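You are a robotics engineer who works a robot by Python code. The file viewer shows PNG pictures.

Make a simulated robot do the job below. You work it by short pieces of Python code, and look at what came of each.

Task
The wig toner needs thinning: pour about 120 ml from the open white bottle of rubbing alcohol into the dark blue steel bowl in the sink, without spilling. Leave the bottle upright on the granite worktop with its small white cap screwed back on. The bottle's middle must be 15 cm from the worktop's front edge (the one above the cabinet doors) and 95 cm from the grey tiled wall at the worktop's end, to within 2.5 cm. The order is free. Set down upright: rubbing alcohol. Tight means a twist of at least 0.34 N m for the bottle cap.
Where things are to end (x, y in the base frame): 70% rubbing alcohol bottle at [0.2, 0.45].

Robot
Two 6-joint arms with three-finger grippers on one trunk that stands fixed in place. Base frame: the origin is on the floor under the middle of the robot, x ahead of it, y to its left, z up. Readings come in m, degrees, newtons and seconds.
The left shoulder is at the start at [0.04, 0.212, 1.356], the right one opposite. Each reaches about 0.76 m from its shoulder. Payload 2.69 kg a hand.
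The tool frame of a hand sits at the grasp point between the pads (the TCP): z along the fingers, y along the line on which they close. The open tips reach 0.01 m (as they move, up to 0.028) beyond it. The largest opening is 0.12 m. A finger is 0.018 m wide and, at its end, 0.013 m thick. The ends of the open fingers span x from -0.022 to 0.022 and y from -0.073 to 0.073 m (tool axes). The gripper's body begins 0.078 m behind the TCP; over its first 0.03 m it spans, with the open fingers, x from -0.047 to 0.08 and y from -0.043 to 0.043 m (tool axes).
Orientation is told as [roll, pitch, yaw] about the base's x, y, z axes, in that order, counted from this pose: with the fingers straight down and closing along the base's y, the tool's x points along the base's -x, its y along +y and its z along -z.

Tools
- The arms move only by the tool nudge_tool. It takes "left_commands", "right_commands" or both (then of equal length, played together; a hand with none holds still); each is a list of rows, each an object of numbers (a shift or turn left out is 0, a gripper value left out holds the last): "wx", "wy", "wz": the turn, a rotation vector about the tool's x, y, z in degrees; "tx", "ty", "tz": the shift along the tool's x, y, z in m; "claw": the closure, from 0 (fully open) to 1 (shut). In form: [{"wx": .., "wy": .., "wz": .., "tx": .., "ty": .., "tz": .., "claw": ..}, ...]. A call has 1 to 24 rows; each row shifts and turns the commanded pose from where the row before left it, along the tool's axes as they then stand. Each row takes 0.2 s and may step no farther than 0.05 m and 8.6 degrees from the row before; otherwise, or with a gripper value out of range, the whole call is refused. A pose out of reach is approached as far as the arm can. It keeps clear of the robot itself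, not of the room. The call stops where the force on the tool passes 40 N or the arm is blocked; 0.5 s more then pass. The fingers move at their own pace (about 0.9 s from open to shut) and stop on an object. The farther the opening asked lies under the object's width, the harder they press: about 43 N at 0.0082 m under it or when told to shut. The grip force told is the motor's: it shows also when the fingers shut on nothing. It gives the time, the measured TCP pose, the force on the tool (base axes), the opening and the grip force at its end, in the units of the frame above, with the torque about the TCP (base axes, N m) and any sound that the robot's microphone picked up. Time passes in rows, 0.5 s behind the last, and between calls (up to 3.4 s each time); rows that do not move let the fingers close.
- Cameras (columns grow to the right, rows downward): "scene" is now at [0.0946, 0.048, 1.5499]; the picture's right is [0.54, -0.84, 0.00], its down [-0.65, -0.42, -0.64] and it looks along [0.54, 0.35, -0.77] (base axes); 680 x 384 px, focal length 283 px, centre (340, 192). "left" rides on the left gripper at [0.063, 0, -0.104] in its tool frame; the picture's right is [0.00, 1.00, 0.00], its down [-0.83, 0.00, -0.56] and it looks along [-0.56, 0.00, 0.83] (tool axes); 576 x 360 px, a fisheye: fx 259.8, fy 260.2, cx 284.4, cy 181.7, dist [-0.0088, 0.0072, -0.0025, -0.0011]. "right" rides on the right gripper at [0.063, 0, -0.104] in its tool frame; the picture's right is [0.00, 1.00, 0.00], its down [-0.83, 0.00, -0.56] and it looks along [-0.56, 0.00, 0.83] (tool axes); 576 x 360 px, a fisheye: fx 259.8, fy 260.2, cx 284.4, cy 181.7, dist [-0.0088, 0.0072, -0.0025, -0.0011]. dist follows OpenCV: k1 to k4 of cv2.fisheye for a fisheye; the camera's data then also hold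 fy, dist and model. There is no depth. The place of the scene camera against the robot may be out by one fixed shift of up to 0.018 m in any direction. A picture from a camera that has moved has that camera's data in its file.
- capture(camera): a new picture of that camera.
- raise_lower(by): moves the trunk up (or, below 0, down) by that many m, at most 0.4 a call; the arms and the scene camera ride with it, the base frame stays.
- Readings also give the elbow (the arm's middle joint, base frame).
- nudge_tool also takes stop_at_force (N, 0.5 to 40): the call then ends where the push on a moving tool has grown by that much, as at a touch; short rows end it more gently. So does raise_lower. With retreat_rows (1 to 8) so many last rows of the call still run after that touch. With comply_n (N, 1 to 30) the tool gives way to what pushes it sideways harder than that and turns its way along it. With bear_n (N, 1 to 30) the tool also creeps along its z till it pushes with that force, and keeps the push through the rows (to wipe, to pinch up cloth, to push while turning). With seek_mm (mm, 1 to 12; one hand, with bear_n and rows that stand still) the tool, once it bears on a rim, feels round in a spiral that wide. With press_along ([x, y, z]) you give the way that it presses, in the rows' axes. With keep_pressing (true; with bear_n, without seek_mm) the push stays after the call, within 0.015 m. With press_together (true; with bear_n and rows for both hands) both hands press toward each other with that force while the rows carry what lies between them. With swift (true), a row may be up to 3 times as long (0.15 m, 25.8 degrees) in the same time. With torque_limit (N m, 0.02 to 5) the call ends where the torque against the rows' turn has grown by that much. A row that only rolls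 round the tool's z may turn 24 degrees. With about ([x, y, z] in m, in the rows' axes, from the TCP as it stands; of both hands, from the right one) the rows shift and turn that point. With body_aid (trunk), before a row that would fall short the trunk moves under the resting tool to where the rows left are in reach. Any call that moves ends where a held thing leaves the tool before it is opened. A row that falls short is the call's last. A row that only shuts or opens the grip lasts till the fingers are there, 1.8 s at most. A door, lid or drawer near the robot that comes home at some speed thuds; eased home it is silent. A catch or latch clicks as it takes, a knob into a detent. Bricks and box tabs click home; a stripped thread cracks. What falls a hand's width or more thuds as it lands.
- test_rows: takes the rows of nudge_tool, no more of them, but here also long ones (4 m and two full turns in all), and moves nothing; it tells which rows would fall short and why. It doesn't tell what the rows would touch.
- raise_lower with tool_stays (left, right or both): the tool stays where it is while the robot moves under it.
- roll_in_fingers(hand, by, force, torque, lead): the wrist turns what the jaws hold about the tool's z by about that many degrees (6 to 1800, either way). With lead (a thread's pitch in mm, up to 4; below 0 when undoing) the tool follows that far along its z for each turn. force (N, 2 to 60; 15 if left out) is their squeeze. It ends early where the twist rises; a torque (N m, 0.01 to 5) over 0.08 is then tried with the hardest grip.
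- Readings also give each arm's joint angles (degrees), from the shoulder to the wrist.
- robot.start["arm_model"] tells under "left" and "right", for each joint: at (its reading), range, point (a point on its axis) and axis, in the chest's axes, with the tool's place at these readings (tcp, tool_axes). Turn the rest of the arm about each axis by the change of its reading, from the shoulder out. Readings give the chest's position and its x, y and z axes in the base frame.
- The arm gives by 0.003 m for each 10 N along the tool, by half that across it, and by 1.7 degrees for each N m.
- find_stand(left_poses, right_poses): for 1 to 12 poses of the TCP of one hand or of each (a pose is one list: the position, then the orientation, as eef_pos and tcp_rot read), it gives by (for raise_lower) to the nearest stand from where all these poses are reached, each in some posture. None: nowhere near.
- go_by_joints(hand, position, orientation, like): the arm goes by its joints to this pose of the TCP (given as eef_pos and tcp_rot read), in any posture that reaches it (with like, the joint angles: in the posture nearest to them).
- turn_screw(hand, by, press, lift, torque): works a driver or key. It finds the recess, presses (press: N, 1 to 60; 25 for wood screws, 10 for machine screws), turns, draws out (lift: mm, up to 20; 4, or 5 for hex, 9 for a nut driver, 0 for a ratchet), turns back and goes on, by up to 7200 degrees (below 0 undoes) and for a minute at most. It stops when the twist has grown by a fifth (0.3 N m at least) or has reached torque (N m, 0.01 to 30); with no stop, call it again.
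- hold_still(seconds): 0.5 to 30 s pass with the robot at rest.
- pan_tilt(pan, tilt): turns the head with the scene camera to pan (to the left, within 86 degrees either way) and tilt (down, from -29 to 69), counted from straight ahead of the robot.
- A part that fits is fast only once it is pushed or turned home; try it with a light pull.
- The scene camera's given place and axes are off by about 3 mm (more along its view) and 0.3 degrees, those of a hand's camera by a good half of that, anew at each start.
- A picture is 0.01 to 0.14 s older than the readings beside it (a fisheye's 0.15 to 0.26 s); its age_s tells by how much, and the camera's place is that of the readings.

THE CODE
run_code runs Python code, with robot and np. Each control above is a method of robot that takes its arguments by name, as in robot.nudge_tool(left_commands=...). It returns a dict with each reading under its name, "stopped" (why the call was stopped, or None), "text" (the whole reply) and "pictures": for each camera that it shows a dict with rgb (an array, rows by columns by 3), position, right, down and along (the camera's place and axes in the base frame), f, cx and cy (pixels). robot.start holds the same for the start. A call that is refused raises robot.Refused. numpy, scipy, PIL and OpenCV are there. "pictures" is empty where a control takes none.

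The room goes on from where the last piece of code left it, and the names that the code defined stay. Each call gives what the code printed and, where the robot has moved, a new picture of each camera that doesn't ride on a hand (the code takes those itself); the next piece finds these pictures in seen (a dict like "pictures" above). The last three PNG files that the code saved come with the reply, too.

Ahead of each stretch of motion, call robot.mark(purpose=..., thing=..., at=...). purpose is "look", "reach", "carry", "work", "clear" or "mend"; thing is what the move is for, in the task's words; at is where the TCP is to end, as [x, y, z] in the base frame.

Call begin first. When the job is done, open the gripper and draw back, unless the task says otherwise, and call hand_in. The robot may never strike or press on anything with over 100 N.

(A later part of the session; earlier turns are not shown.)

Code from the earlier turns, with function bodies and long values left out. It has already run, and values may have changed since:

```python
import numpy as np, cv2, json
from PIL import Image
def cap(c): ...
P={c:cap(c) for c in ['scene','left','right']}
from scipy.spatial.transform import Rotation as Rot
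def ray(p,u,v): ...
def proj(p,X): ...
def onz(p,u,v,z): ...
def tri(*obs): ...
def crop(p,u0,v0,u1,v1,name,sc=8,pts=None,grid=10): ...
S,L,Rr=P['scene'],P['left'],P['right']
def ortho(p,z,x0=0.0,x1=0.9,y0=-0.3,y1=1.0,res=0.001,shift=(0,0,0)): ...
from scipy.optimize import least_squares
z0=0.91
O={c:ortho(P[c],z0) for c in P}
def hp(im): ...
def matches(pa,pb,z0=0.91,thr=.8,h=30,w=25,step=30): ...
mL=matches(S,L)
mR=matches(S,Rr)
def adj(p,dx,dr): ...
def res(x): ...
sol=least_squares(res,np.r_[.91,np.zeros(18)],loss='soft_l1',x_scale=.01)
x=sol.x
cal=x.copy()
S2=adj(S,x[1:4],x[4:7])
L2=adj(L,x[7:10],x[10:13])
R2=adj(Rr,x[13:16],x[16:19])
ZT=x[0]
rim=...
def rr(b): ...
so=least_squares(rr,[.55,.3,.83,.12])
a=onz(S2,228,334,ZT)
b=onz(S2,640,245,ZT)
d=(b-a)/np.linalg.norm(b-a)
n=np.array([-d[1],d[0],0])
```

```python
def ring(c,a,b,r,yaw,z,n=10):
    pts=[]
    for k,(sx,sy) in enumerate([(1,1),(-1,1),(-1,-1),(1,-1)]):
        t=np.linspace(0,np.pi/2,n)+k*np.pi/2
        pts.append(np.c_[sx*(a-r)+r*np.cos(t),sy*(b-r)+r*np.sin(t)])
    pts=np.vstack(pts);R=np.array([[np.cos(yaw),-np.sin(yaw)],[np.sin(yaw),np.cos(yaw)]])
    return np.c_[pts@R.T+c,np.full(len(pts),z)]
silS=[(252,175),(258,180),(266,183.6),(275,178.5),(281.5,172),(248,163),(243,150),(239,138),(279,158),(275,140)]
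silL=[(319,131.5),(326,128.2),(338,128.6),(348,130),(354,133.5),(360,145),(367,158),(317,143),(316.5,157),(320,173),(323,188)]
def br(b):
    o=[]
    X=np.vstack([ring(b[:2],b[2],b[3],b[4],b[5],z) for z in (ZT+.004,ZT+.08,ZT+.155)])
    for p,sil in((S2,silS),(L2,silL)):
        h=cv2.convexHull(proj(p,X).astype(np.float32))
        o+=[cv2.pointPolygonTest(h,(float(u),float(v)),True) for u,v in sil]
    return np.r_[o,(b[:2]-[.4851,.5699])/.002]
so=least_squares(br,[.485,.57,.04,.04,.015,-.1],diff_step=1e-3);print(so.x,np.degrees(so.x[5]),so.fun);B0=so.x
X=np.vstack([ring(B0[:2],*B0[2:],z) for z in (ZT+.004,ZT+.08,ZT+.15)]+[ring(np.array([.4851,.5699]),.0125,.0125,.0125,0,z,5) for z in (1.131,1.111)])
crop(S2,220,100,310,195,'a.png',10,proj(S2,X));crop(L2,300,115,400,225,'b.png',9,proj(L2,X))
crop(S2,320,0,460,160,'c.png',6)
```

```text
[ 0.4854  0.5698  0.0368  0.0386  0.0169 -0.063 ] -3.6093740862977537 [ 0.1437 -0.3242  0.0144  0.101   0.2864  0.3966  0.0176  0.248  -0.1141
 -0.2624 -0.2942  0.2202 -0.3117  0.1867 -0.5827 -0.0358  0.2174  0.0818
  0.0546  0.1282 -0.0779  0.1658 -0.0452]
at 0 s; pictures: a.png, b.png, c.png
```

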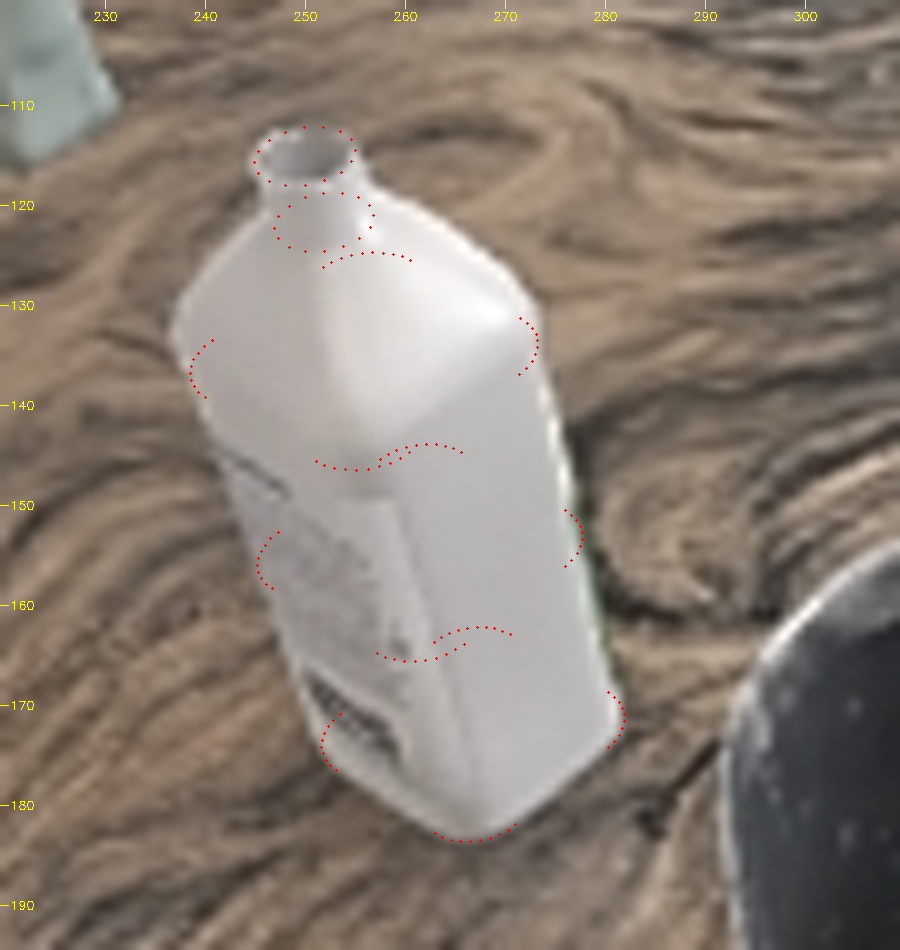

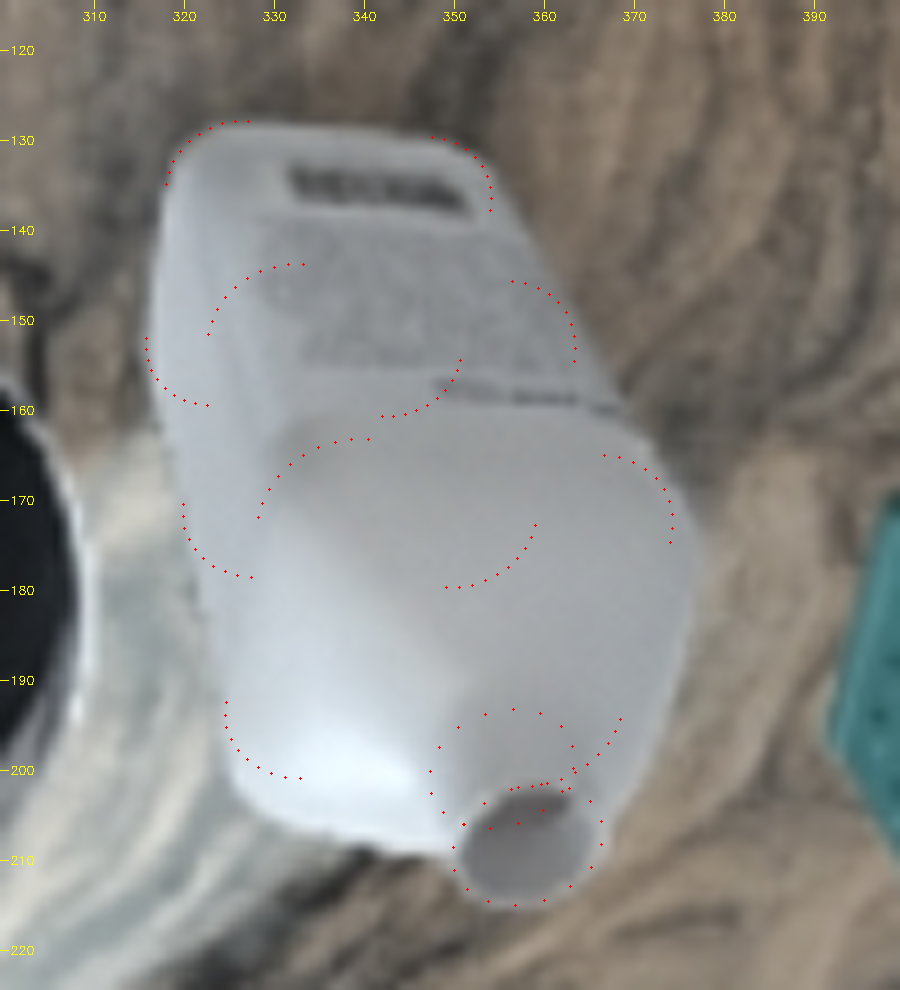

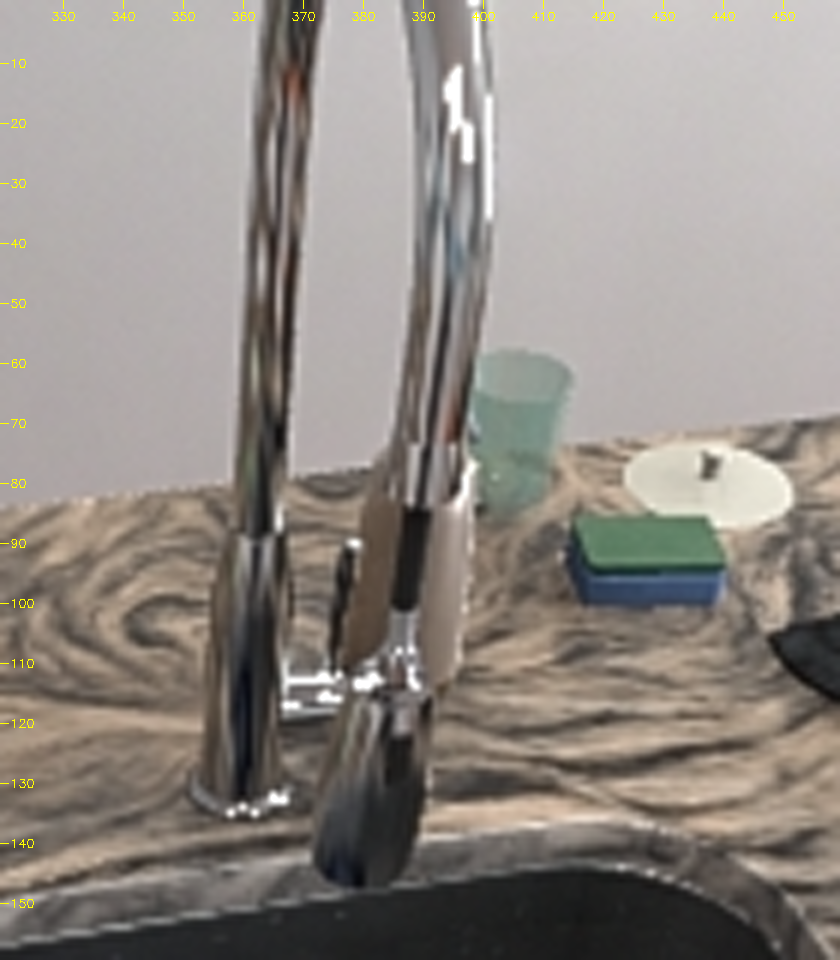

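```python
r=robot.hold_still(seconds=2);print(r['text'])
r=robot.hold_still(seconds=2);print({k:v for k,v in r.items() if 'force' in k or 'torque' in k})
r2=robot.capture(camera='left');print(r2['text'],r2.keys())
AM=robot.start['arm_model']
IDX=[0,1,3,4,5,6]
def fk(h,q,chest=np.array([-0.0004,0.0008,1.3566])):
    m=AM[h];R=np.eye(3);t=np.zeros(3);pts=[]
    for i in range(7):
        p=np.array(m['point'][i]);a=np.array(m['axis'][i]);pts.append(R@p+t+chest)
        if i==2: continue
        Ri=Rot.from_rotvec(a/np.linalg.norm(a)*np.radians(q[i]-m['at'][i])).as_matrix()
        t=R@(p-Ri@p)+t;R=R@Ri
    return R@np.array(m['tcp'])+t+chest,R@np.array(m['tool_axes']).T,np.array(pts)
def ik(h,p,R,q0,chest=np.array([-0.0004,0.0008,1.3566])):
    rg=np.array(AM[h]['range'])[IDX]
    def f(x):
        q=np.zeros(7);q[IDX]=x;a,b,_=fk(h,q,chest)
        return np.r_[a-p,.2*Rot.from_matrix(b@R.T).as_rotvec()]
    s=least_squares(f,np.clip(np.array(q0)[IDX],rg[:,0]+.01,rg[:,1]-.01),bounds=(rg[:,0],rg[:,1]),x_scale=50,gtol=1e-12,max_nfev=60)
    q=np.zeros(7);q[IDX]=s.x
    return q,np.linalg.norm(s.fun)
R0=np.diag([-1.,1,-1])
def rpy2R(r): return Rot.from_euler('xyz',r,degrees=True).as_matrix()@R0
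def R2rpy(R): return Rot.from_matrix(R@R0.T).as_euler('xyz',degrees=True)
print(proj(S2,[0.2508,0.4646,1.4131]),proj(S2,[0.23,0.4646,1.44]))
```

```text
time: 2.0
left_eef_pos: [0.314, 0.464, 1.3099]
left_tcp_rot: [0.0, -0.1, 0.0]
left_ft_force: [1.3, -1.0, 0.0]
left_mean force: [0.17, -0.06, 0.1]
left_torque: [0.02, 0.01, 0.0]
left_width: 0.1199
left_finger_force: 0.0
left_joint angles: [-2.2, 126.1, 0.0, 91.8, 126.0, -86.7, 1.5]
left_elbow: [0.0756, 0.4474, 1.5261]
right_eef_pos: [0.5526, -0.2131, 1.1375]
right_tcp_rot: [0.0, 0.1, 0.0]
right_ft_force: [0.0, -0.2, 0.1]
right_mean force: [0.17, -0.08, 0.15]
right_torque: [0.02, 0.0, 0.03]
right_width: 0.1201
right_finger_force: 0.1
right_joint angles: [69.7, 0.0, 0.0, 45.4, 0.0, -115.2, 0.0]
right_elbow: [0.3259, -0.2153, 1.2776]
trunk travel left (down, up): [-0.483, 0.015]
chest position: [-0.0004, 0.0008, 1.3566]
chest axes: [[1.0, 0.0, -0.0002], [0.0, 1.0, -0.0002], [0.0002, 0.0002, 1.0]]
head pan, tilt: [32.7, 50.2]
{'left_ft_force': [-0.4, 0.8, 0.1], 'left_mean force': [-0.03, -0.03, -0.05], 'left_torque': [-0.03, -0.03, -0.01], 'left_finger_force': 0.2, 'right_ft_force': [0.9, 0.1, 0.0], 'right_mean force': [-0.01, -0.26, -0.15], 'right_torque': [-0.02, -0.02, -0.01], 'right_finger_force': 0.0}
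taken dict_keys(['stopped', 'text', 'taken', 'pictures'])
[[114.2115  40.8665]] [[79.9521 21.5434]]
at 4 s; pictures: scene
```

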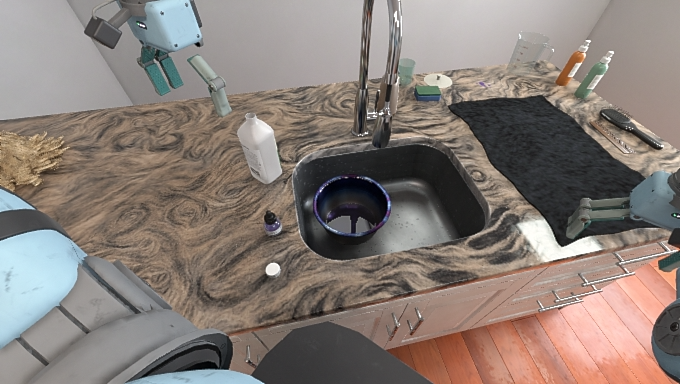

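```python
for sec,n in((0.5,10),(4,5)):
    A=[]
    for i in range(n):
        r=robot.hold_still(seconds=sec);A.append(r['left_ft_force']+r['left_mean force']+r['right_ft_force']+r['right_mean force'])
    A=np.array(A);print(sec);print(A);print(A.mean(0),A.std(0))
```

```text
0.5
[[ 0.3   1.   -0.5   0.12 -0.15  0.15 -0.1   0.3   0.7  -0.22 -0.15  0.56]
 [ 1.2  -0.3  -0.5  -0.17 -0.29  0.14 -0.3  -0.5   0.6  -0.51 -0.09 -0.11]
 [ 0.   -0.2   0.2   0.16  0.02  0.3  -0.4   0.    0.6  -0.02  0.24 -0.12]
 [ 0.   -0.5   0.6   0.   -0.03  0.21 -0.9   0.4   0.1   0.36 -0.05 -0.17]
 [-0.6   0.1  -0.3   0.07 -0.41 -0.19 -0.8  -0.1  -0.7   0.3  -0.14 -0.02]
 [ 0.   -0.1   0.2   0.24  0.14  0.16 -0.7  -0.3   0.1  -0.01 -0.02  0.01]
 [-0.2   0.   -0.2   0.01 -0.47  0.08 -0.1   0.   -0.4   0.12  0.23 -0.1 ]
 [ 0.3   1.5  -0.5   0.22  0.17 -0.23 -0.1   0.4   0.4   0.12  0.21  0.14]
 [ 0.9  -0.4   0.6   0.09  0.04  0.11  0.2  -0.4   0.8  -0.21  0.16 -0.11]
 [ 0.8  -0.1   0.7   0.16  0.1   0.05 -0.5  -0.8   0.1  -0.17  0.07  0.  ]]
[ 0.27   0.1    0.03   0.09  -0.088  0.078 -0.37  -0.1    0.23  -0.024
  0.046  0.008] [0.5235 0.6099 0.4649 0.1152 0.219  0.1584 0.3378 0.3821 0.4649 0.2499
 0.1473 0.2026]
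4
[[-0.6  -0.7   0.7  -0.07  0.05  0.15  0.1   0.4   0.5   0.03  0.01 -0.02]
 [ 1.1   0.   -0.8   0.17 -0.13  0.14  0.2  -0.4   0.   -0.12  0.03  0.02]
 [ 0.3   0.    0.3  -0.03  0.04 -0.05  0.    0.4  -0.1  -0.12  0.05  0.1 ]
 [ 0.2   0.7   0.2   0.05 -0.08 -0.04  0.9  -0.5   0.1   0.12 -0.06  0.08]
 [-0.1  -0.1  -0.5   0.05 -0.04  0.02  0.3  -0.3   0.3   0.1   0.02 -0.14]]
[ 0.18  -0.02  -0.02   0.034 -0.032  0.044  0.3   -0.08   0.16   0.002
  0.01   0.008] [0.5564 0.4445 0.5492 0.0824 0.0691 0.0859 0.3162 0.397  0.2154 0.104
 0.0374 0.0854]
at 29 s; pictures: scene
```

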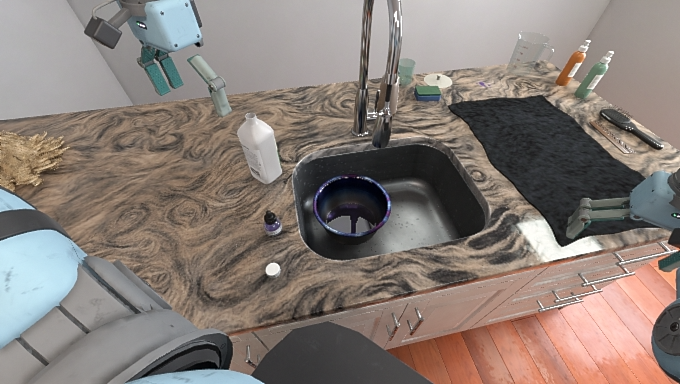

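```python
def Rz(a):return Rot.from_euler('z',a,degrees=True).as_matrix()
def Ry(a):return Rot.from_euler('y',a,degrees=True).as_matrix()
def tiltR(psi,th): return Rz(psi)@Ry(th)@Rz(-psi)
BC=np.array([.4853,.5698]);H=0.214
qs=np.array(AM['left']['at'])
for phi in(15,25,35):
    print('phi',phi)
    Rg=rpy2R([0,-(90-phi),-4]);hg=.10;pg=np.r_[BC,ZT+hg]
    q=np.array([20,50,0,60,30,-30,0.])
    def show(n,p,R):
        global q
        q,e=ik('left',p,R,q);_,_,pts=fk('left',q);print(n,np.round(p,3),np.round(q),round(e,4),'elbow',np.round(pts[3],2),'wrist',np.round(pts[5],2))
    show('pre',pg-Rg[:,2]*.09,Rg);show('grasp',pg,Rg);show('lift',pg+[0,0,.03],Rg)
    for th in(30,60,80,100):
        Rb=tiltR(-70,th);m=np.array([.57,.36,ZT+.02+H*max(np.cos(np.radians(th)),0)+.045*np.sin(np.radians(th))])
        show(f'tilt{th}',m-Rb[:,2]*(H-hg),Rb@Rg)
    for yaw in(-4,20,45,70): show(f'place{yaw}',np.array([.2,.45,ZT+hg]),rpy2R([0,-(90-phi),yaw]))
for yaw in(-45,0,45,90):
    show(f'cap{yaw}',np.array([.2533,.3377,.94]),rpy2R([0,0,yaw]))
    show(f'top{yaw}',np.array([.2,.45,1.16]),rpy2R([0,0,yaw]))
print(robot.find_stand(right_poses=[[.2,.45,1.0,0,-80,90]]))
for p in ([.32,.2],[.28,.25],[.36,.15]):
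  for yaw in(90,110):
    print(p,yaw,robot.find_stand(right_poses=[p+[1.02,0,-80,yaw]])['text'])
```

```text
phi 15
pre [0.399 0.576 1.04 ] [-21.  63.   0.  64.   7.  32.  56.] 0.0 elbow [0.02 0.47 1.22] wrist [0.19 0.59 1.1 ]
grasp [0.485 0.57  1.017] [ 16.  48.   0.  37. -40.  42.  75.] 0.0 elbow [0.12 0.43 1.18] wrist [0.27 0.58 1.07]
lift [0.485 0.57  1.047] [  9.  52.   0.  49. -39.  35.  84.] 0.0 elbow [0.09 0.44 1.18] wrist [0.27 0.58 1.1 ]
tilt30 [0.551 0.414 1.046] [  11.   33.    0.   89. -156.   35.  160.] 0.0 elbow [0.11 0.37 1.12] wrist [0.35 0.39 1.14]
tilt60 [0.536 0.453 1.026] [  12.   35.    0.   86. -164.   40.  140.] 0.0198 elbow [0.12 0.38 1.13] wrist [0.35 0.41 1.14]
tilt80 [0.532 0.465 0.998] [  12.   34.    0.   78. -164.   35.  121.] 0.0483 elbow [0.12 0.38 1.13] wrist [0.35 0.42 1.11]
tilt100 [0.532 0.465 1.001] [  13.   35.    0.   76. -164.   32.  103.] 0.0791 elbow [0.12 0.38 1.13] wrist [0.35 0.43 1.11]
place-4 [0.2   0.45  1.017] [-66.  56.   0.  93.  52.  54.  -1.] 0.0228 elbow [-0.1   0.46  1.26] wrist [-0.01  0.47  1.04]
place20 [0.2   0.45  1.017] [-66.  46.   0. 115.  90.  51. -41.] 0.0113 elbow [-0.13  0.42  1.25] wrist [0.   0.37 1.06]
place45 [0.2   0.45  1.017] [-55.  30.   0. 126. 113.  60. -73.] 0.0 elbow [-0.15  0.36  1.19] wrist [0.05 0.3  1.07]
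place70 [0.2   0.45  1.017] [-37.  12.   0. 125. 115.  77. -91.] 0.0 elbow [-0.11  0.27  1.11] wrist [0.13 0.25 1.07]
phi 25
pre [0.404 0.575 1.055] [-30.  76.   0.  73.  11.  22.  63.] 0.0 elbow [0.03 0.5  1.28] wrist [0.2  0.59 1.15]
grasp [0.485 0.57  1.017] [ 13.  51.   0.  48. -61.  36. 100.] 0.0 elbow [0.11 0.44 1.18] wrist [0.29 0.58 1.11]
lift [0.485 0.57  1.047] [  9.  56.   0.  56. -64.  33. 110.] 0.0 elbow [0.09 0.46 1.2 ] wrist [0.29 0.58 1.14]
tilt30 [0.551 0.414 1.046] [  16.   31.    0.   91. -163.   52.  163.] 0.0 elbow [0.14 0.36 1.12] wrist [0.37 0.37 1.17]
tilt60 [0.536 0.453 1.026] [  16.   35.    0.   86. -164.   52.  140.] 0.0411 elbow [0.13 0.38 1.13] wrist [0.37 0.4  1.16]
tilt80 [0.532 0.465 0.998] [  15.   35.    0.   79. -164.   44.  123.] 0.0766 elbow [0.13 0.38 1.13] wrist [0.36 0.42 1.13]
tilt100 [0.532 0.465 1.001] [  14.   36.    0.   76. -164.   36.  104.] 0.1115 elbow [0.12 0.38 1.13] wrist [0.36 0.43 1.12]
place-4 [0.2   0.45  1.017] [-66.  58.   0.  95.  56.  47.  -2.] 0.046 elbow [-0.09  0.46  1.27] wrist [0.   0.47 1.05]
place20 [0.2   0.45  1.017] [-66.  50.   0. 122. 110.  50. -57.] 0.0284 elbow [-0.12  0.44  1.25] wrist [0.03 0.36 1.08]
place45 [0.2   0.45  1.017] [-58.  40.   0. 134. 131.  67. -78.] 0.0 elbow [-0.14  0.4   1.22] wrist [0.06 0.31 1.11]
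place70 [0.2   0.45  1.017] [-37.  19.   0. 133. 131.  86. -97.] 0.0 elbow [-0.1   0.31  1.12] wrist [0.13 0.26 1.11]
phi 35
pre [0.412 0.575 1.068] [-31.  84.   0.  75. 164. -19. -83.] 0.0043 elbow [0.05 0.5  1.32] wrist [0.24 0.59 1.19]
grasp [0.485 0.57  1.017] [ 16.  53.   0.  52.  95. -41. -57.] 0.0 elbow [0.11 0.45 1.19] wrist [0.31 0.58 1.14]
lift [0.485 0.57  1.047] [ 13.  57.   0.  59.  94. -41. -49.] 0.0 elbow [0.1  0.46 1.21] wrist [0.31 0.58 1.17]
tilt30 [0.551 0.414 1.046] [ 22.  27.   0.  90.  11. -66. -18.] 0.0 elbow [0.16 0.34 1.13] wrist [0.4  0.36 1.19]
tilt60 [0.536 0.453 1.026] [ 22.  19.   0.  84. -18. -65. -30.] 0.0 elbow [0.17 0.31 1.11] wrist [0.41 0.33 1.15]
tilt80 [0.532 0.465 0.998] [ 23.  13.   0.  70. -44. -56. -29.] 0.0 elbow [0.18 0.28 1.1 ] wrist [0.41 0.3  1.09]
tilt100 [0.532 0.465 1.001] [ 26.   9.   0.  57. -71. -54. -23.] 0.0 elbow [0.19 0.26 1.11] wrist [0.42 0.28 1.05]
place-4 [0.2   0.45  1.017] [ -66.   61.    0.   98. -116.  -38.  172.] 0.0677 elbow [-0.08  0.47  1.27] wrist [0.02 0.46 1.06]
place20 [0.2   0.45  1.017] [-66.  57.   0. 130. -47. -57. 108.] 0.0402 elbow [-0.09  0.46  1.27] wrist [0.05 0.35 1.11]
place45 [0.2   0.45  1.017] [-62.  58.   0. 139. -32. -76. 109.] 0.0 elbow [-0.09  0.46  1.26] wrist [0.07 0.32 1.14]
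place70 [0.2   0.45  1.017] [-36.  31.   0. 139. -31. -97.  86.] 0.0 elbow [-0.09  0.36  1.14] wrist [0.14 0.28 1.14]
cap-45 [0.253 0.338 0.94 ] [ -11.   40.    0.  120.   40. -102.  -26.] 0.0 elbow [0.02 0.4  1.13] wrist [0.25 0.34 1.16]
top-45 [0.2  0.45 1.16] [   5.   90.    0.  119.   94. -108.  -15.] 0.0646 elbow [0.07 0.51 1.36] wrist [0.29 0.41 1.38]
cap0 [0.253 0.338 0.94 ] [ -11.   40.    0.  120.   40. -102.   19.] 0.0 elbow [0.02 0.4  1.13] wrist [0.25 0.34 1.16]
top0 [0.2  0.45 1.16] [   5.   90.    0.  119.   94. -108.   30.] 0.0646 elbow [0.07 0.51 1.36] wrist [0.29 0.41 1.38]
cap45 [0.253 0.338 0.94 ] [ -11.   40.    0.  120.   40. -102.   64.] 0.0 elbow [0.02 0.4  1.13] wrist [0.25 0.34 1.16]
top45 [0.2  0.45 1.16] [   5.   90.    0.  119.   94. -108.   75.] 0.0647 elbow [0.07 0.51 1.36] wrist [0.29 0.41 1.38]
cap90 [0.253 0.338 0.94 ] [ -11.   40.    0.  120.   40. -102.  109.] 0.0 elbow [0.02 0.4  1.13] wrist [0.25 0.34 1.16]
top90 [0.2  0.45 1.16] [   5.   90.    0.  119.   94. -108.  120.] 0.0646 elbow [0.07 0.51 1.36] wrist [0.29 0.41 1.38]
{'stopped': None, 'text': 'by: None', 'by': None, 'pictures': {}}
[0.32, 0.2] 90 by: None
[0.32, 0.2] 110 by: None
[0.28, 0.25] 90 by: None
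[0.28, 0.25] 110 by: None
[0.36, 0.15] 90 by: None
[0.36, 0.15] 110 by: None
at 29 s; pictures: scene
```

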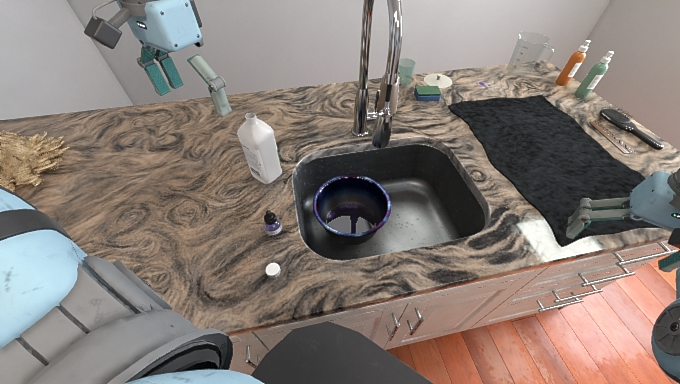

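```python
CH=np.array([-0.0004,0.0008,1.3566])
rng=np.random.default_rng(0)
def allik(h,p,R,dz=0,n=14):
    rg=np.array(AM[h]['range']);out=[];best=(9,None)
    for i in range(n):
        q,e=ik(h,np.array(p),R,rng.uniform(rg[:,0],rg[:,1]),CH+[0,0,dz])
        if e<best[0]:best=(e,q)
        if e<5e-4 and not any(np.abs(q-o).max()<3 for o in out):out.append(q)
    return out,best
for dz in(-.15,-.2,-.25,-.3,-.35,-.4,-.45):
    for z in(1.135,1.16):
        o,b=allik('left',[.2,.45,z],rpy2R([0,0,45]),dz);print(dz,z,[np.round(q).tolist() for q in o],round(b[0],4),np.round(b[1]))
print(robot.find_stand(left_poses=[[.2,.45,1.135,0,0,45]])['text'],robot.find_stand(left_poses=[[.215,.45,1.135,0,0,45]])['text'])
for yaw in(45,60,75,90,105):
    Rp=rpy2R([0,-70,yaw]);p=np.array([.2,.45,1.02])
    print(yaw,[robot.find_stand(left_poses=[list(p-Rp[:,2]*b)+[0,-70,yaw]])['by'] for b in(0,.04,.07)])
```

```text
-0.15 1.135 [] 0.0378 [  26.  103.    0.  114.  -67.  115. -110.]
-0.15 1.16 [] 0.0289 [  29.  107.    0.  112.  -64.  115. -113.]
-0.2 1.135 [] 0.0194 [  31.  110.    0.  109.  -61.  115. -116.]
-0.2 1.16 [] 0.0097 [  32.  114.    0.  106.  -59.  115. -119.]
-0.25 1.135 [] 0.0006 [  31.  118.    0.  102.  -56.  115. -123.]
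-0.25 1.16 [[27.0, 126.0, 0.0, 97.0, 128.0, -113.0, 51.0], [27.0, 126.0, 0.0, 97.0, -52.0, 113.0, -129.0]] 0.0 [  27.  126.    0.   97.  128. -113.   51.]
-0.3 1.135 [[24.0, 131.0, 0.0, 91.0, 132.0, -113.0, 46.0], [24.0, 131.0, 0.0, 91.0, -48.0, 113.0, -134.0]] 0.0 [  24.  131.    0.   91.  132. -113.   46.]
-0.3 1.16 [[20.0, 136.0, 0.0, 85.0, -45.0, 114.0, -139.0], [20.0, 136.0, 0.0, 85.0, 135.0, -114.0, 41.0]] 0.0 [  20.  136.    0.   85.  135. -114.   41.]
-0.35 1.135 [] 0.0051 [  18.  140.    0.   79.  137. -115.   37.]
-0.35 1.16 [] 0.0154 [  16.  144.    0.   75.  -42.  115. -146.]
-0.4 1.135 [] 0.0268 [  15.  147.    0.   71.  -41.  115. -148.]
-0.4 1.16 [] 0.0411 [  16.  147.    0.   68.  -41.  115. -150.]
-0.45 1.135 [] 0.058 [  16.  147.    0.   65.  -40.  115. -152.]
-0.45 1.16 [] 0.0759 [  17.  147.    0.   61.  -40.  115. -153.]
by: -0.3 by: -0.3
45 [0.0, 0.0, None]
60 [0.0, 0.0, 0.0]
75 [0.0, 0.0, None]
90 [0.0, 0.0, -0.4]
105 [0.0, 0.0, -0.1]
at 29 s; pictures: scene
```

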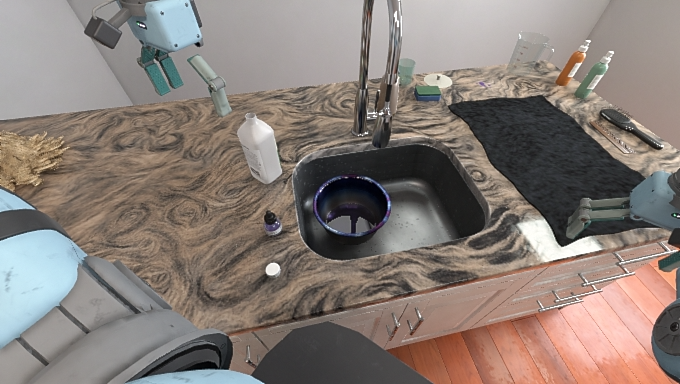

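```python
from scipy.spatial.transform import Slerp
from scipy.interpolate import PchipInterpolator,CubicSpline
last=r
def cur(h='left'): return np.array(last[h+'_eef_pos']),rpy2R(last[h+'_tcp_rot'])
def torows(poses,p,R,claws=None):
    rows=[]
    for i,(p2,R2_) in enumerate(poses):
        t=R.T@(p2-p);w=Rot.from_matrix(R.T@R2_).as_rotvec(degrees=True)
        d=dict(tx=t[0],ty=t[1],tz=t[2],wx=w[0],wy=w[1],wz=w[2]);d={k:float(v) for k,v in d.items()}
        if claws is not None and claws[i] is not None:d['claw']=float(claws[i])
        rows.append(d);p,R=p2,R2_
    return rows
def ease(n,a=.25,b=.25):
    t=(np.arange(n)+.5)/n;v=np.minimum(1,np.minimum(t/max(a,1e-6),(1-t)/max(b,1e-6)));return np.cumsum(v)/v.sum()
def sample(f,step=.035,ang=6.5,a=.25,b=.25,n=None):
    u=np.linspace(0,1,201);ps=[f(x) for x in u]
    d=[max(np.linalg.norm(ps[i+1][0]-ps[i][0])/step,np.degrees(Rot.from_matrix(ps[i][1].T@ps[i+1][1]).magnitude())/ang)+1e-9 for i in range(200)]
    s=np.r_[0,np.cumsum(d)]
    if n is None:n=max(2,int(np.ceil(s[-1]/(1-a/2-b/2))))
    return [f(float(np.interp(x*s[-1],s,u))) for x in ease(n,a,b)]
def spline(keys):
    d=[max(np.linalg.norm(keys[i+1][0]-keys[i][0]),.25*Rot.from_matrix(keys[i][1].T@keys[i+1][1]).magnitude(),1e-5) for i in range(len(keys)-1)]
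    u=np.r_[0,np.cumsum(d)];u/=u[-1];c=PchipInterpolator(u,np.array([k[0] for k in keys]));sl=Slerp(u,Rot.from_matrix([k[1] for k in keys]))
    return lambda x:(c(min(x,1)),sl(min(x,1)).as_matrix())
def brief(r,h='left'):
    print('t',r['time'],'stopped',r['stopped']);print({k.replace(h+'_',''):v for k,v in r.items() if k.startswith(h) or not(k.startswith('right') or k.startswith('left') or k in('text','pictures','time','stopped','chest axes'))})
def run(poses,claws=None,h='left',extra=[],**kw):
    global last
    rows=torows(poses,*cur(h),claws)+extra
    for i in range(0,len(rows),24):
        last=robot.nudge_tool(**{h+'_commands':rows[i:i+24]},**kw)
        if last['stopped']:break
    brief(last,h);return last
def track(poses,q,dz=0,every=1):
    for i,(p,R) in enumerate(poses):
        q,e=ik('left',p,R,q,CH+[0,0,dz]);pts=fk('left',q,CH+[0,0,dz])[2]
        if i%every==0 or i==len(poses)-1:print(i,np.round(p,3),np.round(q[IDX]),round(e,4),'el',np.round(pts[3],2),'wr',np.round(pts[5],2),'cam',np.round(p+R@[.085,0,-.115],2))
    return q
PHI=22;HG=.10
Rg=rpy2R([0,-(90-PHI),-4]);pg=np.r_[BC,ZT+HG];fw=Rz(-4)[:,0]
ppre=pg-fw*.055+[0,0,.115]
o,b=allik('left',ppre,Rg);print(np.round(o))
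for back,up in((.055,.115),(.04,.14),(.065,.08),(.03,.16),(.07,.05)):
    o,b=allik('left',pg-fw*back+[0,0,up],Rg);print(back,up,np.round(o).tolist(),b[0])
for back,up,pit in((.09,.10,-45),(.08,.12,-50),(.07,.14,-50),(.1,.1,-35)):
    o,b=allik('left',pg-fw*back+[0,0,up],rpy2R([0,pit,-4]));print(back,up,pit,np.round(o).tolist(),b[0])
```

```text
[]
0.055 0.115 [] 0.014993012146530309
0.04 0.14 [] 0.016801542849171725
0.065 0.08 [] 0.0021528601876602592
0.03 0.16 [] 0.017456475585645122
0.07 0.05 [[-27.0, 74.0, 0.0, 73.0, 9.0, 23.0, 64.0]] 3.0472853535312076e-16
0.09 0.1 -45 [] 0.028075064000307223
0.08 0.12 -50 [] 0.03198615921114077
0.07 0.14 -50 [] 0.02930329552805566
0.1 0.1 -35 [] 0.019175268758558822
at 29 s; pictures: none, as the robot has not moved
```

```python
ppre=pg-fw*.10+[0,0,.03];Rpre=rpy2R([0,-32,-4])
o,b=allik('left',ppre,Rpre);print(np.round(o))
qpre=[q for q in o if q[5]<0 and q[1]<90][0]
for s_ in np.linspace(0,1,9):
    p,R,pts=fk('left',qs+(qpre-qs)*s_);print(np.round(p,3),np.round(R2rpy(R)),np.round(pts[3],2))
app=sample(spline([(ppre,Rpre),(pg,Rg)]))
qg=track(app,qpre)
PSI=-72
def pourpose(th,m): 
    Rb=tiltR(PSI,th);return (np.array(m)-Rb[:,2]*(H-HG),Rb@Rg)
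def mz(th,c=.018): t=np.radians(th);return ZT+c+H*max(np.cos(t),0)+.044*np.sin(t)
keys=[(pg,Rg),(pg+[0,0,.025],Rg),pourpose(35,[.545,.43,mz(35)+.01]),pourpose(60,[.575,.365,mz(60)]),pourpose(80,[.575,.365,mz(80)]),pourpose(100,[.575,.365,mz(100)])]
q=track(sample(spline(keys)),qg,every=2)
```

```text
[[-42. 100.   0.  76. 140. -24. -45.]
 [-14.  80.   0.  76.  98. -44. -26.]
 [-14.  80.   0.  76. -82.  44. 154.]]
[0.314 0.466 1.31 ] [-0.  0. -0.] [0.07 0.45 1.53]
[0.335 0.482 1.282] [-2. -5. -1.] [0.08 0.47 1.5 ]
[0.354 0.498 1.253] [ -3. -10.  -2.] [0.08 0.48 1.48]
[0.369 0.513 1.222] [ -4. -15.  -3.] [0.08 0.49 1.45]
[0.381 0.529 1.19 ] [ -4. -19.  -3.] [0.08 0.5  1.42]
[0.388 0.543 1.156] [ -4. -23.  -3.] [0.07 0.5  1.39]
[0.392 0.556 1.121] [ -3. -26.  -3.] [0.07 0.51 1.36]
[0.391 0.567 1.084] [ -2. -29.  -4.] [0.06 0.51 1.33]
[0.386 0.577 1.047] [  0. -32.  -4.] [0.05 0.5  1.3 ]
0 [0.39  0.576 1.046] [-13.  79.  76.  98. -43. -27.] 0.0 el [0.05 0.5  1.3 ] wr [0.27 0.58 1.23] cam [0.26 0.59 1.09]
1 [0.402 0.576 1.042] [-11.  76.  74.  98. -41. -30.] 0.0 el [0.05 0.5  1.28] wr [0.27 0.59 1.22] cam [0.26 0.59 1.08]
2 [0.419 0.574 1.037] [ -7.  71.  72.  99. -38. -36.] 0.0 el [0.05 0.49 1.26] wr [0.27 0.59 1.2 ] cam [0.28 0.58 1.06]
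3 [0.435 0.573 1.032] [ -4.  66.  68. 102. -35. -45.] 0.0 el [0.06 0.48 1.23] wr [0.27 0.59 1.17] cam [0.29 0.58 1.04]
4 [0.452 0.572 1.027] [  1.  61.  63. 108. -34. -56.] 0.0 el [0.07 0.47 1.21] wr [0.27 0.58 1.15] cam [0.31 0.58 1.02]
5 [0.469 0.571 1.022] [  6.  56.  56. 116. -34. -71.] 0.0 el [0.08 0.45 1.19] wr [0.27 0.58 1.13] cam [0.33 0.58 1.  ]
6 [0.481 0.57  1.018] [ 11.  52.  48. 124. -36. -83.] 0.0 el [0.1  0.44 1.18] wr [0.28 0.58 1.11] cam [0.34 0.58 0.99]
7 [0.485 0.57  1.017] [ 13.  51.  45. 126. -37. -87.] 0.0 el [0.11 0.44 1.18] wr [0.28 0.58 1.1 ] cam [0.35 0.58 0.98]
0 [0.485 0.57  1.02 ] [ 12.  51.  46. 126. -36. -86.] 0.0 el [0.11 0.44 1.18] wr [0.28 0.58 1.1 ] cam [0.35 0.58 0.98]
2 [0.485 0.57  1.042] [  9.  54.  54. 124. -33. -79.] 0.0 el [0.09 0.45 1.19] wr [0.28 0.58 1.13] cam [0.35 0.58 1.01]
4 [0.491 0.558 1.047] [  5.  56.  65. 104. -25. -64.] 0.0 el [0.08 0.45 1.19] wr [0.29 0.56 1.14] cam [0.35 0.57 1.02]
6 [0.508 0.523 1.051] [  5.  52.  79.  57. -27. -29.] 0.0 el [0.08 0.44 1.18] wr [0.32 0.5  1.16] cam [0.37 0.54 1.04]
8 [0.525 0.492 1.052] [ 10.  44.  86.  29. -39. -21.] 0.0 el [0.1  0.42 1.15] wr [0.34 0.45 1.16] cam [0.38 0.51 1.05]
10 [0.538 0.47  1.041] [ 13.  35.  87.  11. -46. -26.] 0.0 el [0.12 0.38 1.13] wr [0.36 0.4  1.15] cam [0.4  0.49 1.06]
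12 [0.544 0.459 1.022] [ 16.  27.  84.  -5. -46. -32.] 0.0 el [0.14 0.34 1.11] wr [0.37 0.37 1.13] cam [0.4  0.47 1.05]
14 [0.541 0.468 1.001] [ 16.  23.  78. -20. -42. -34.] 0.0 el [0.14 0.33 1.1 ] wr [0.38 0.36 1.1 ] cam [0.4  0.48 1.04]
16 [0.54  0.472 0.996] [ 17.  19.  73. -35. -41. -34.] 0.0 el [0.15 0.31 1.1 ] wr [0.38 0.34 1.08] cam [0.41 0.47 1.04]
18 [0.54  0.472 0.996] [ 18.  17.  70. -47. -40. -34.] 0.0 el [0.15 0.3  1.1 ] wr [0.39 0.33 1.07] cam [0.41 0.46 1.05]
20 [0.54  0.472 0.998] [ 18.  16.  68. -53. -40. -33.] 0.0 el [0.15 0.29 1.1 ] wr [0.39 0.32 1.06] cam [0.41 0.46 1.05]
21 [0.54  0.472 0.998] [ 18.  16.  68. -53. -40. -33.] 0.0 el [0.15 0.29 1.1 ] wr [0.39 0.32 1.06] cam [0.41 0.46 1.06]
at 29 s; pictures: none, as the robot has not moved
```

```python
robot.mark(purpose='reach',thing='bottle of rubbing alcohol',at=[float(v) for v in pg])
last=robot.go_by_joints(hand='left',position=[float(v) for v in ppre],orientation=[0,-32,-4],like=[float(v) for v in qpre]);brief(last)
def capL():
    p=cap('left');p['tool']=cur();return p
L3=capL();S3=cap('scene')
# carry the fitted hand-camera correction in the tool frame
Rs0=rpy2R([0,-.1,0]);dxT=Rs0.T@cal[7:10];drT=Rs0.T@cal[10:13]
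def fixL(p): R=p['tool'][1];return adj(p,R@dxT,R@drT)
X=np.vstack([ring(B0[:2],*B0[2:],z) for z in (ZT+.004,ZT+.08,ZT+.15)])
crop(fixL(L3),0,0,576,360,'a.png',2,proj(fixL(L3),X),50)
```

```text
t 30.8 stopped None
{'eef_pos': [0.3866, 0.5762, 1.0468], 'tcp_rot': [-0.3, -32.0, -3.7], 'ft_force': [0.0, 0.7, -0.5], 'torque': [0.02, -0.03, 0.0], 'width': 0.1199, 'finger_force': 0.1, 'joint angles': [-14.2, 80.5, 0.0, 75.8, 98.6, -44.2, -26.0], 'elbow': [0.0513, 0.5023, 1.3057], 'trunk travel left (down, up)': [-0.483, 0.015], 'chest position': [-0.0003, 0.0008, 1.3565], 'head pan, tilt': [32.7, 50.2]}
at 31 s; pictures: scene, a.png
```

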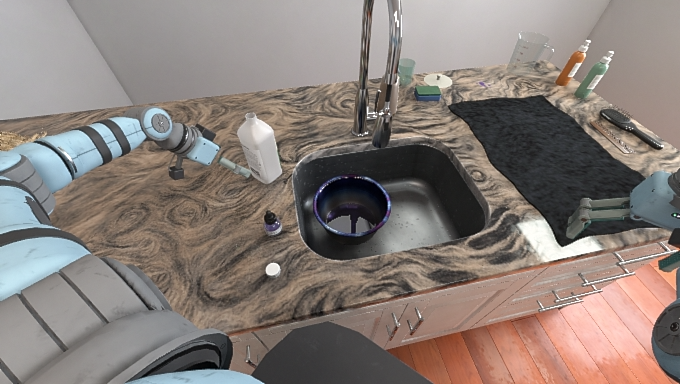

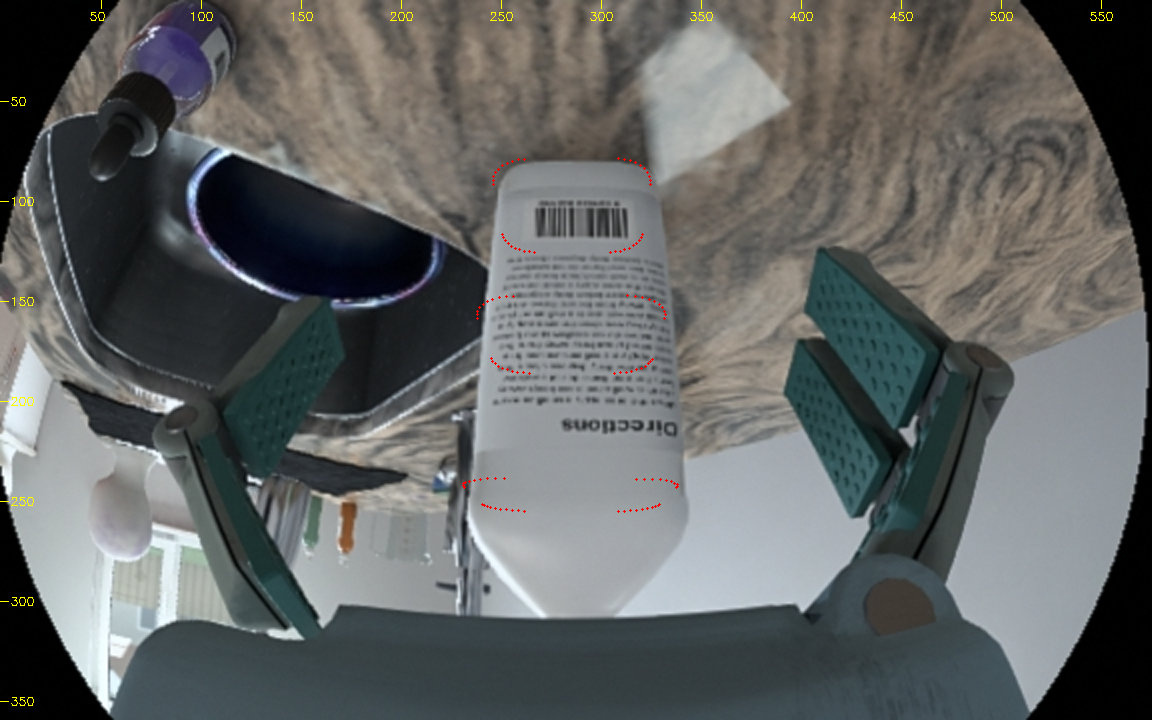

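```python
m3=matches(S2,fixL(L3),ZT);print(len(m3))
def camsx(x):
    s=adj(S,x[1:4],x[4:7]);r=adj(Rr,x[13:16],x[16:19])
    l=adj(L,Rs0@x[7:10]+x[19:22],Rs0@x[10:13]+x[22:25]);R=L3['tool'][1];l3=adj(L3,R@x[7:10]+x[25:28],R@x[10:13]+x[28:31]);return s,l,r,l3
def onzv(p,uv,z):
    d=np.c_[(uv[:,0]-p['cx'])/p['f'],(uv[:,1]-p['cy'])/p['f'],np.ones(len(uv))]@np.array([p['right'],p['down'],p['along']]);o=p['position'];return o+d*((z-o[2])/d[:,2])[:,None]
MM=[(np.array([m[0] for m in mm]),np.array([m[1] for m in mm])) for mm in(mL,mR,m3)]
def res(x):
    s,l,r,l3=camsx(x)
    o=np.concatenate([((proj(b,onzv(s,A,x[0]))-B)/.4).ravel() for (A,B),b in zip(MM,(l,r,l3))])
    return np.r_[o,x[1:4]/.012,x[4:7]/.004,x[7:10]/.0015,x[10:13]/.003,x[13:16]/.0015,x[16:19]/.004,x[19:22]/.0005,x[22:25]/.002,x[25:28]/.0005,x[28:31]/.002]
sol=least_squares(res,np.r_[.915,np.zeros(30)],loss='soft_l1',x_scale=.01);cal2=sol.x;print(cal2,np.median(np.abs(sol.fun)))
S2,L2,R2,L32=camsx(cal2);ZT=cal2[0];dxT=cal2[7:10];drT=cal2[10:13]
M0=tri((S2,250,115),(L2,358.2,208.4));print('mouth',M0);C0=tri((S2,272.2,268.7),(L2,213.7,33.8));print('cap',C0)
sil3=[(290,80),(270,80.5),(310,80.5),(247.5,100),(241,160),(237,220),(330,100),(336,160),(340.5,220)]
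def br(b):
    o=[]
    X=np.vstack([ring(b[:2],b[2],b[3],b[4],b[5],z) for z in (ZT+.004,ZT+.04,ZT+.08,ZT+.12,ZT+.155)])
    for p,sil in((S2,silS),(L2,silL),(L32,sil3)):
        h=cv2.convexHull(proj(p,X).astype(np.float32));o+=[cv2.pointPolygonTest(h,(float(u),float(v)),True) for u,v in sil]
    return np.r_[o,(b[:2]-M0[0][:2])/.002]
so=least_squares(br,B0,diff_step=1e-3);B0=so.x;print(B0,np.degrees(B0[5]),so.fun)
```

```text
85
[ 0.9181  0.008  -0.0007  0.0085  0.0013  0.0015  0.0072 -0.0011  0.0008
 -0.0003  0.0042  0.002  -0.0006 -0.0008 -0.0012  0.0036  0.0018  0.0014
  0.0032  0.0011  0.0009 -0.0001  0.0019  0.0007  0.0008 -0.0006 -0.0004
 -0.0001 -0.0042  0.0002 -0.0036] 0.30005322039748705
mouth (array([0.486 , 0.5712, 1.1327]), [0.0002, 0.0002])
cap (array([0.2542, 0.3383, 0.9323]), [0.0001, 0.0001])
[ 0.4863  0.5711  0.0372  0.0397  0.0196 -0.0551] -3.159638154953272 [ 0.1942 -0.1692 -0.0194  0.345   0.2298  0.4257  0.035   0.2548 -0.197
 -0.3337 -0.2188  0.2812 -0.081   0.4084 -0.5271  0.0169  0.2861  0.4998
  0.1381  0.2302  0.0416 -0.4387 -0.0119  0.1346 -0.6835 -0.4144  0.5813
 -0.4058  0.1463  0.0968  0.1854 -0.0139]
at 31 s; pictures: none, as the robot has not moved
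```

```python
BC=np.array([.4863,.5713]);Rg=rpy2R([0,-(90-PHI),-3.4]);pg=np.r_[BC,ZT+HG]
app=sample(spline([cur(),(pg,Rg)]),step=.025,ang=6)
n=len(app);claws=[None]*(n-2)+[.08,.16]
print(robot.test_rows(left_commands=torows(app,*cur(),claws))['text'])
run(app,claws)
L4=capL();Image.fromarray(L4['rgb']).resize((1152,720)).save('a.png')
```

```text
every row is in reach
t 33.0 stopped None
{'eef_pos': [0.4859, 0.5743, 1.0182], 'tcp_rot': [0.5, -67.7, -4.0], 'ft_force': [1.0, 0.6, -0.7], 'torque': [0.03, -0.01, -0.03], 'width': 0.1009, 'finger_force': 0.1, 'joint angles': [13.2, 51.1, 0.0, 45.1, 125.6, -36.7, -86.8], 'elbow': [0.1109, 0.4401, 1.1859], "left joints allow a turn about the tool's z of": [80.0, -260.0], 'trunk travel left (down, up)': [-0.483, 0.015], 'chest position': [-0.0006, 0.0008, 1.3565], 'head pan, tilt': [32.7, 50.2]}
at 33 s; pictures: scene, a.png
```

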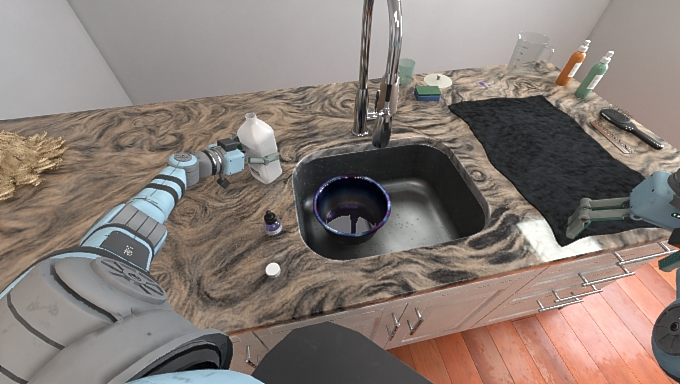

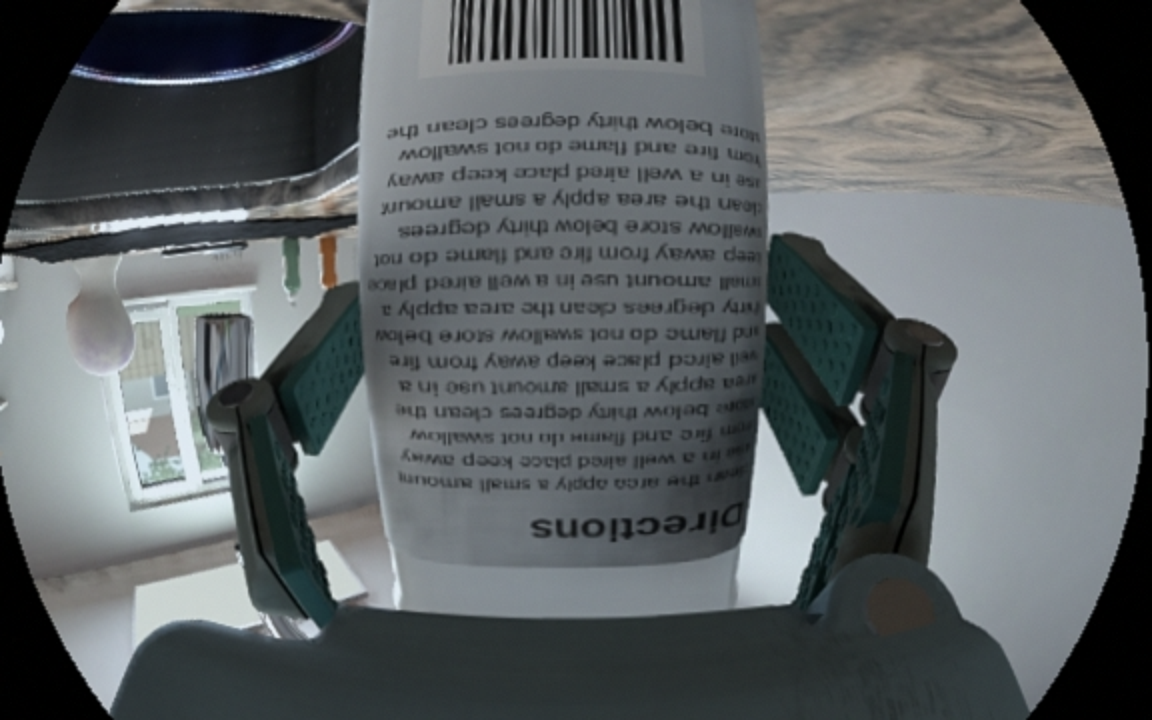

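```python
def fkcur(): 
    p,R,_=fk('left',last['left_joint angles'],np.array(last['chest position']));return p,R
p,R=fkcur();print(p,R2rpy(R))
last=robot.nudge_tool(left_commands=[dict(ty=-.002,claw=.25),dict(claw=.33),dict(claw=.41),dict()]);brief(last)
p,R=fkcur();print(p,R2rpy(R))
L4=capL();Image.fromarray(L4['rgb']).resize((1152,720)).save('a.png')
S4=cap('scene');crop(S4,200,100,310,195,'b.png',9)
```

```text
[0.4846 0.5748 1.0198] [  0.5769 -67.82    -4.1156]
t 34.7 stopped None
{'eef_pos': [0.4855, 0.5709, 1.0196], 'tcp_rot': [0.0, -67.9, -3.5], 'ft_force': [-0.3, 0.1, -0.2], 'mean force': [0.12, 0.09, 0.25], 'torque': [-0.05, 0.0, -0.03], 'width': 0.0789, 'finger_force': 42.7, 'joint angles': [12.4, 51.1, 0.0, 46.2, 125.9, -36.1, -86.4], 'elbow': [0.107, 0.4399, 1.1798], "left joints allow a turn about the tool's z of": [80.0, -260.0], 'trunk travel left (down, up)': [-0.483, 0.015], 'chest position': [-0.0005, 0.0008, 1.3565], 'head pan, tilt': [32.7, 50.2]}
[0.4844 0.5721 1.0193] [  0.0742 -67.9149  -3.6983]
at 35 s; pictures: scene, a.png, b.png
```

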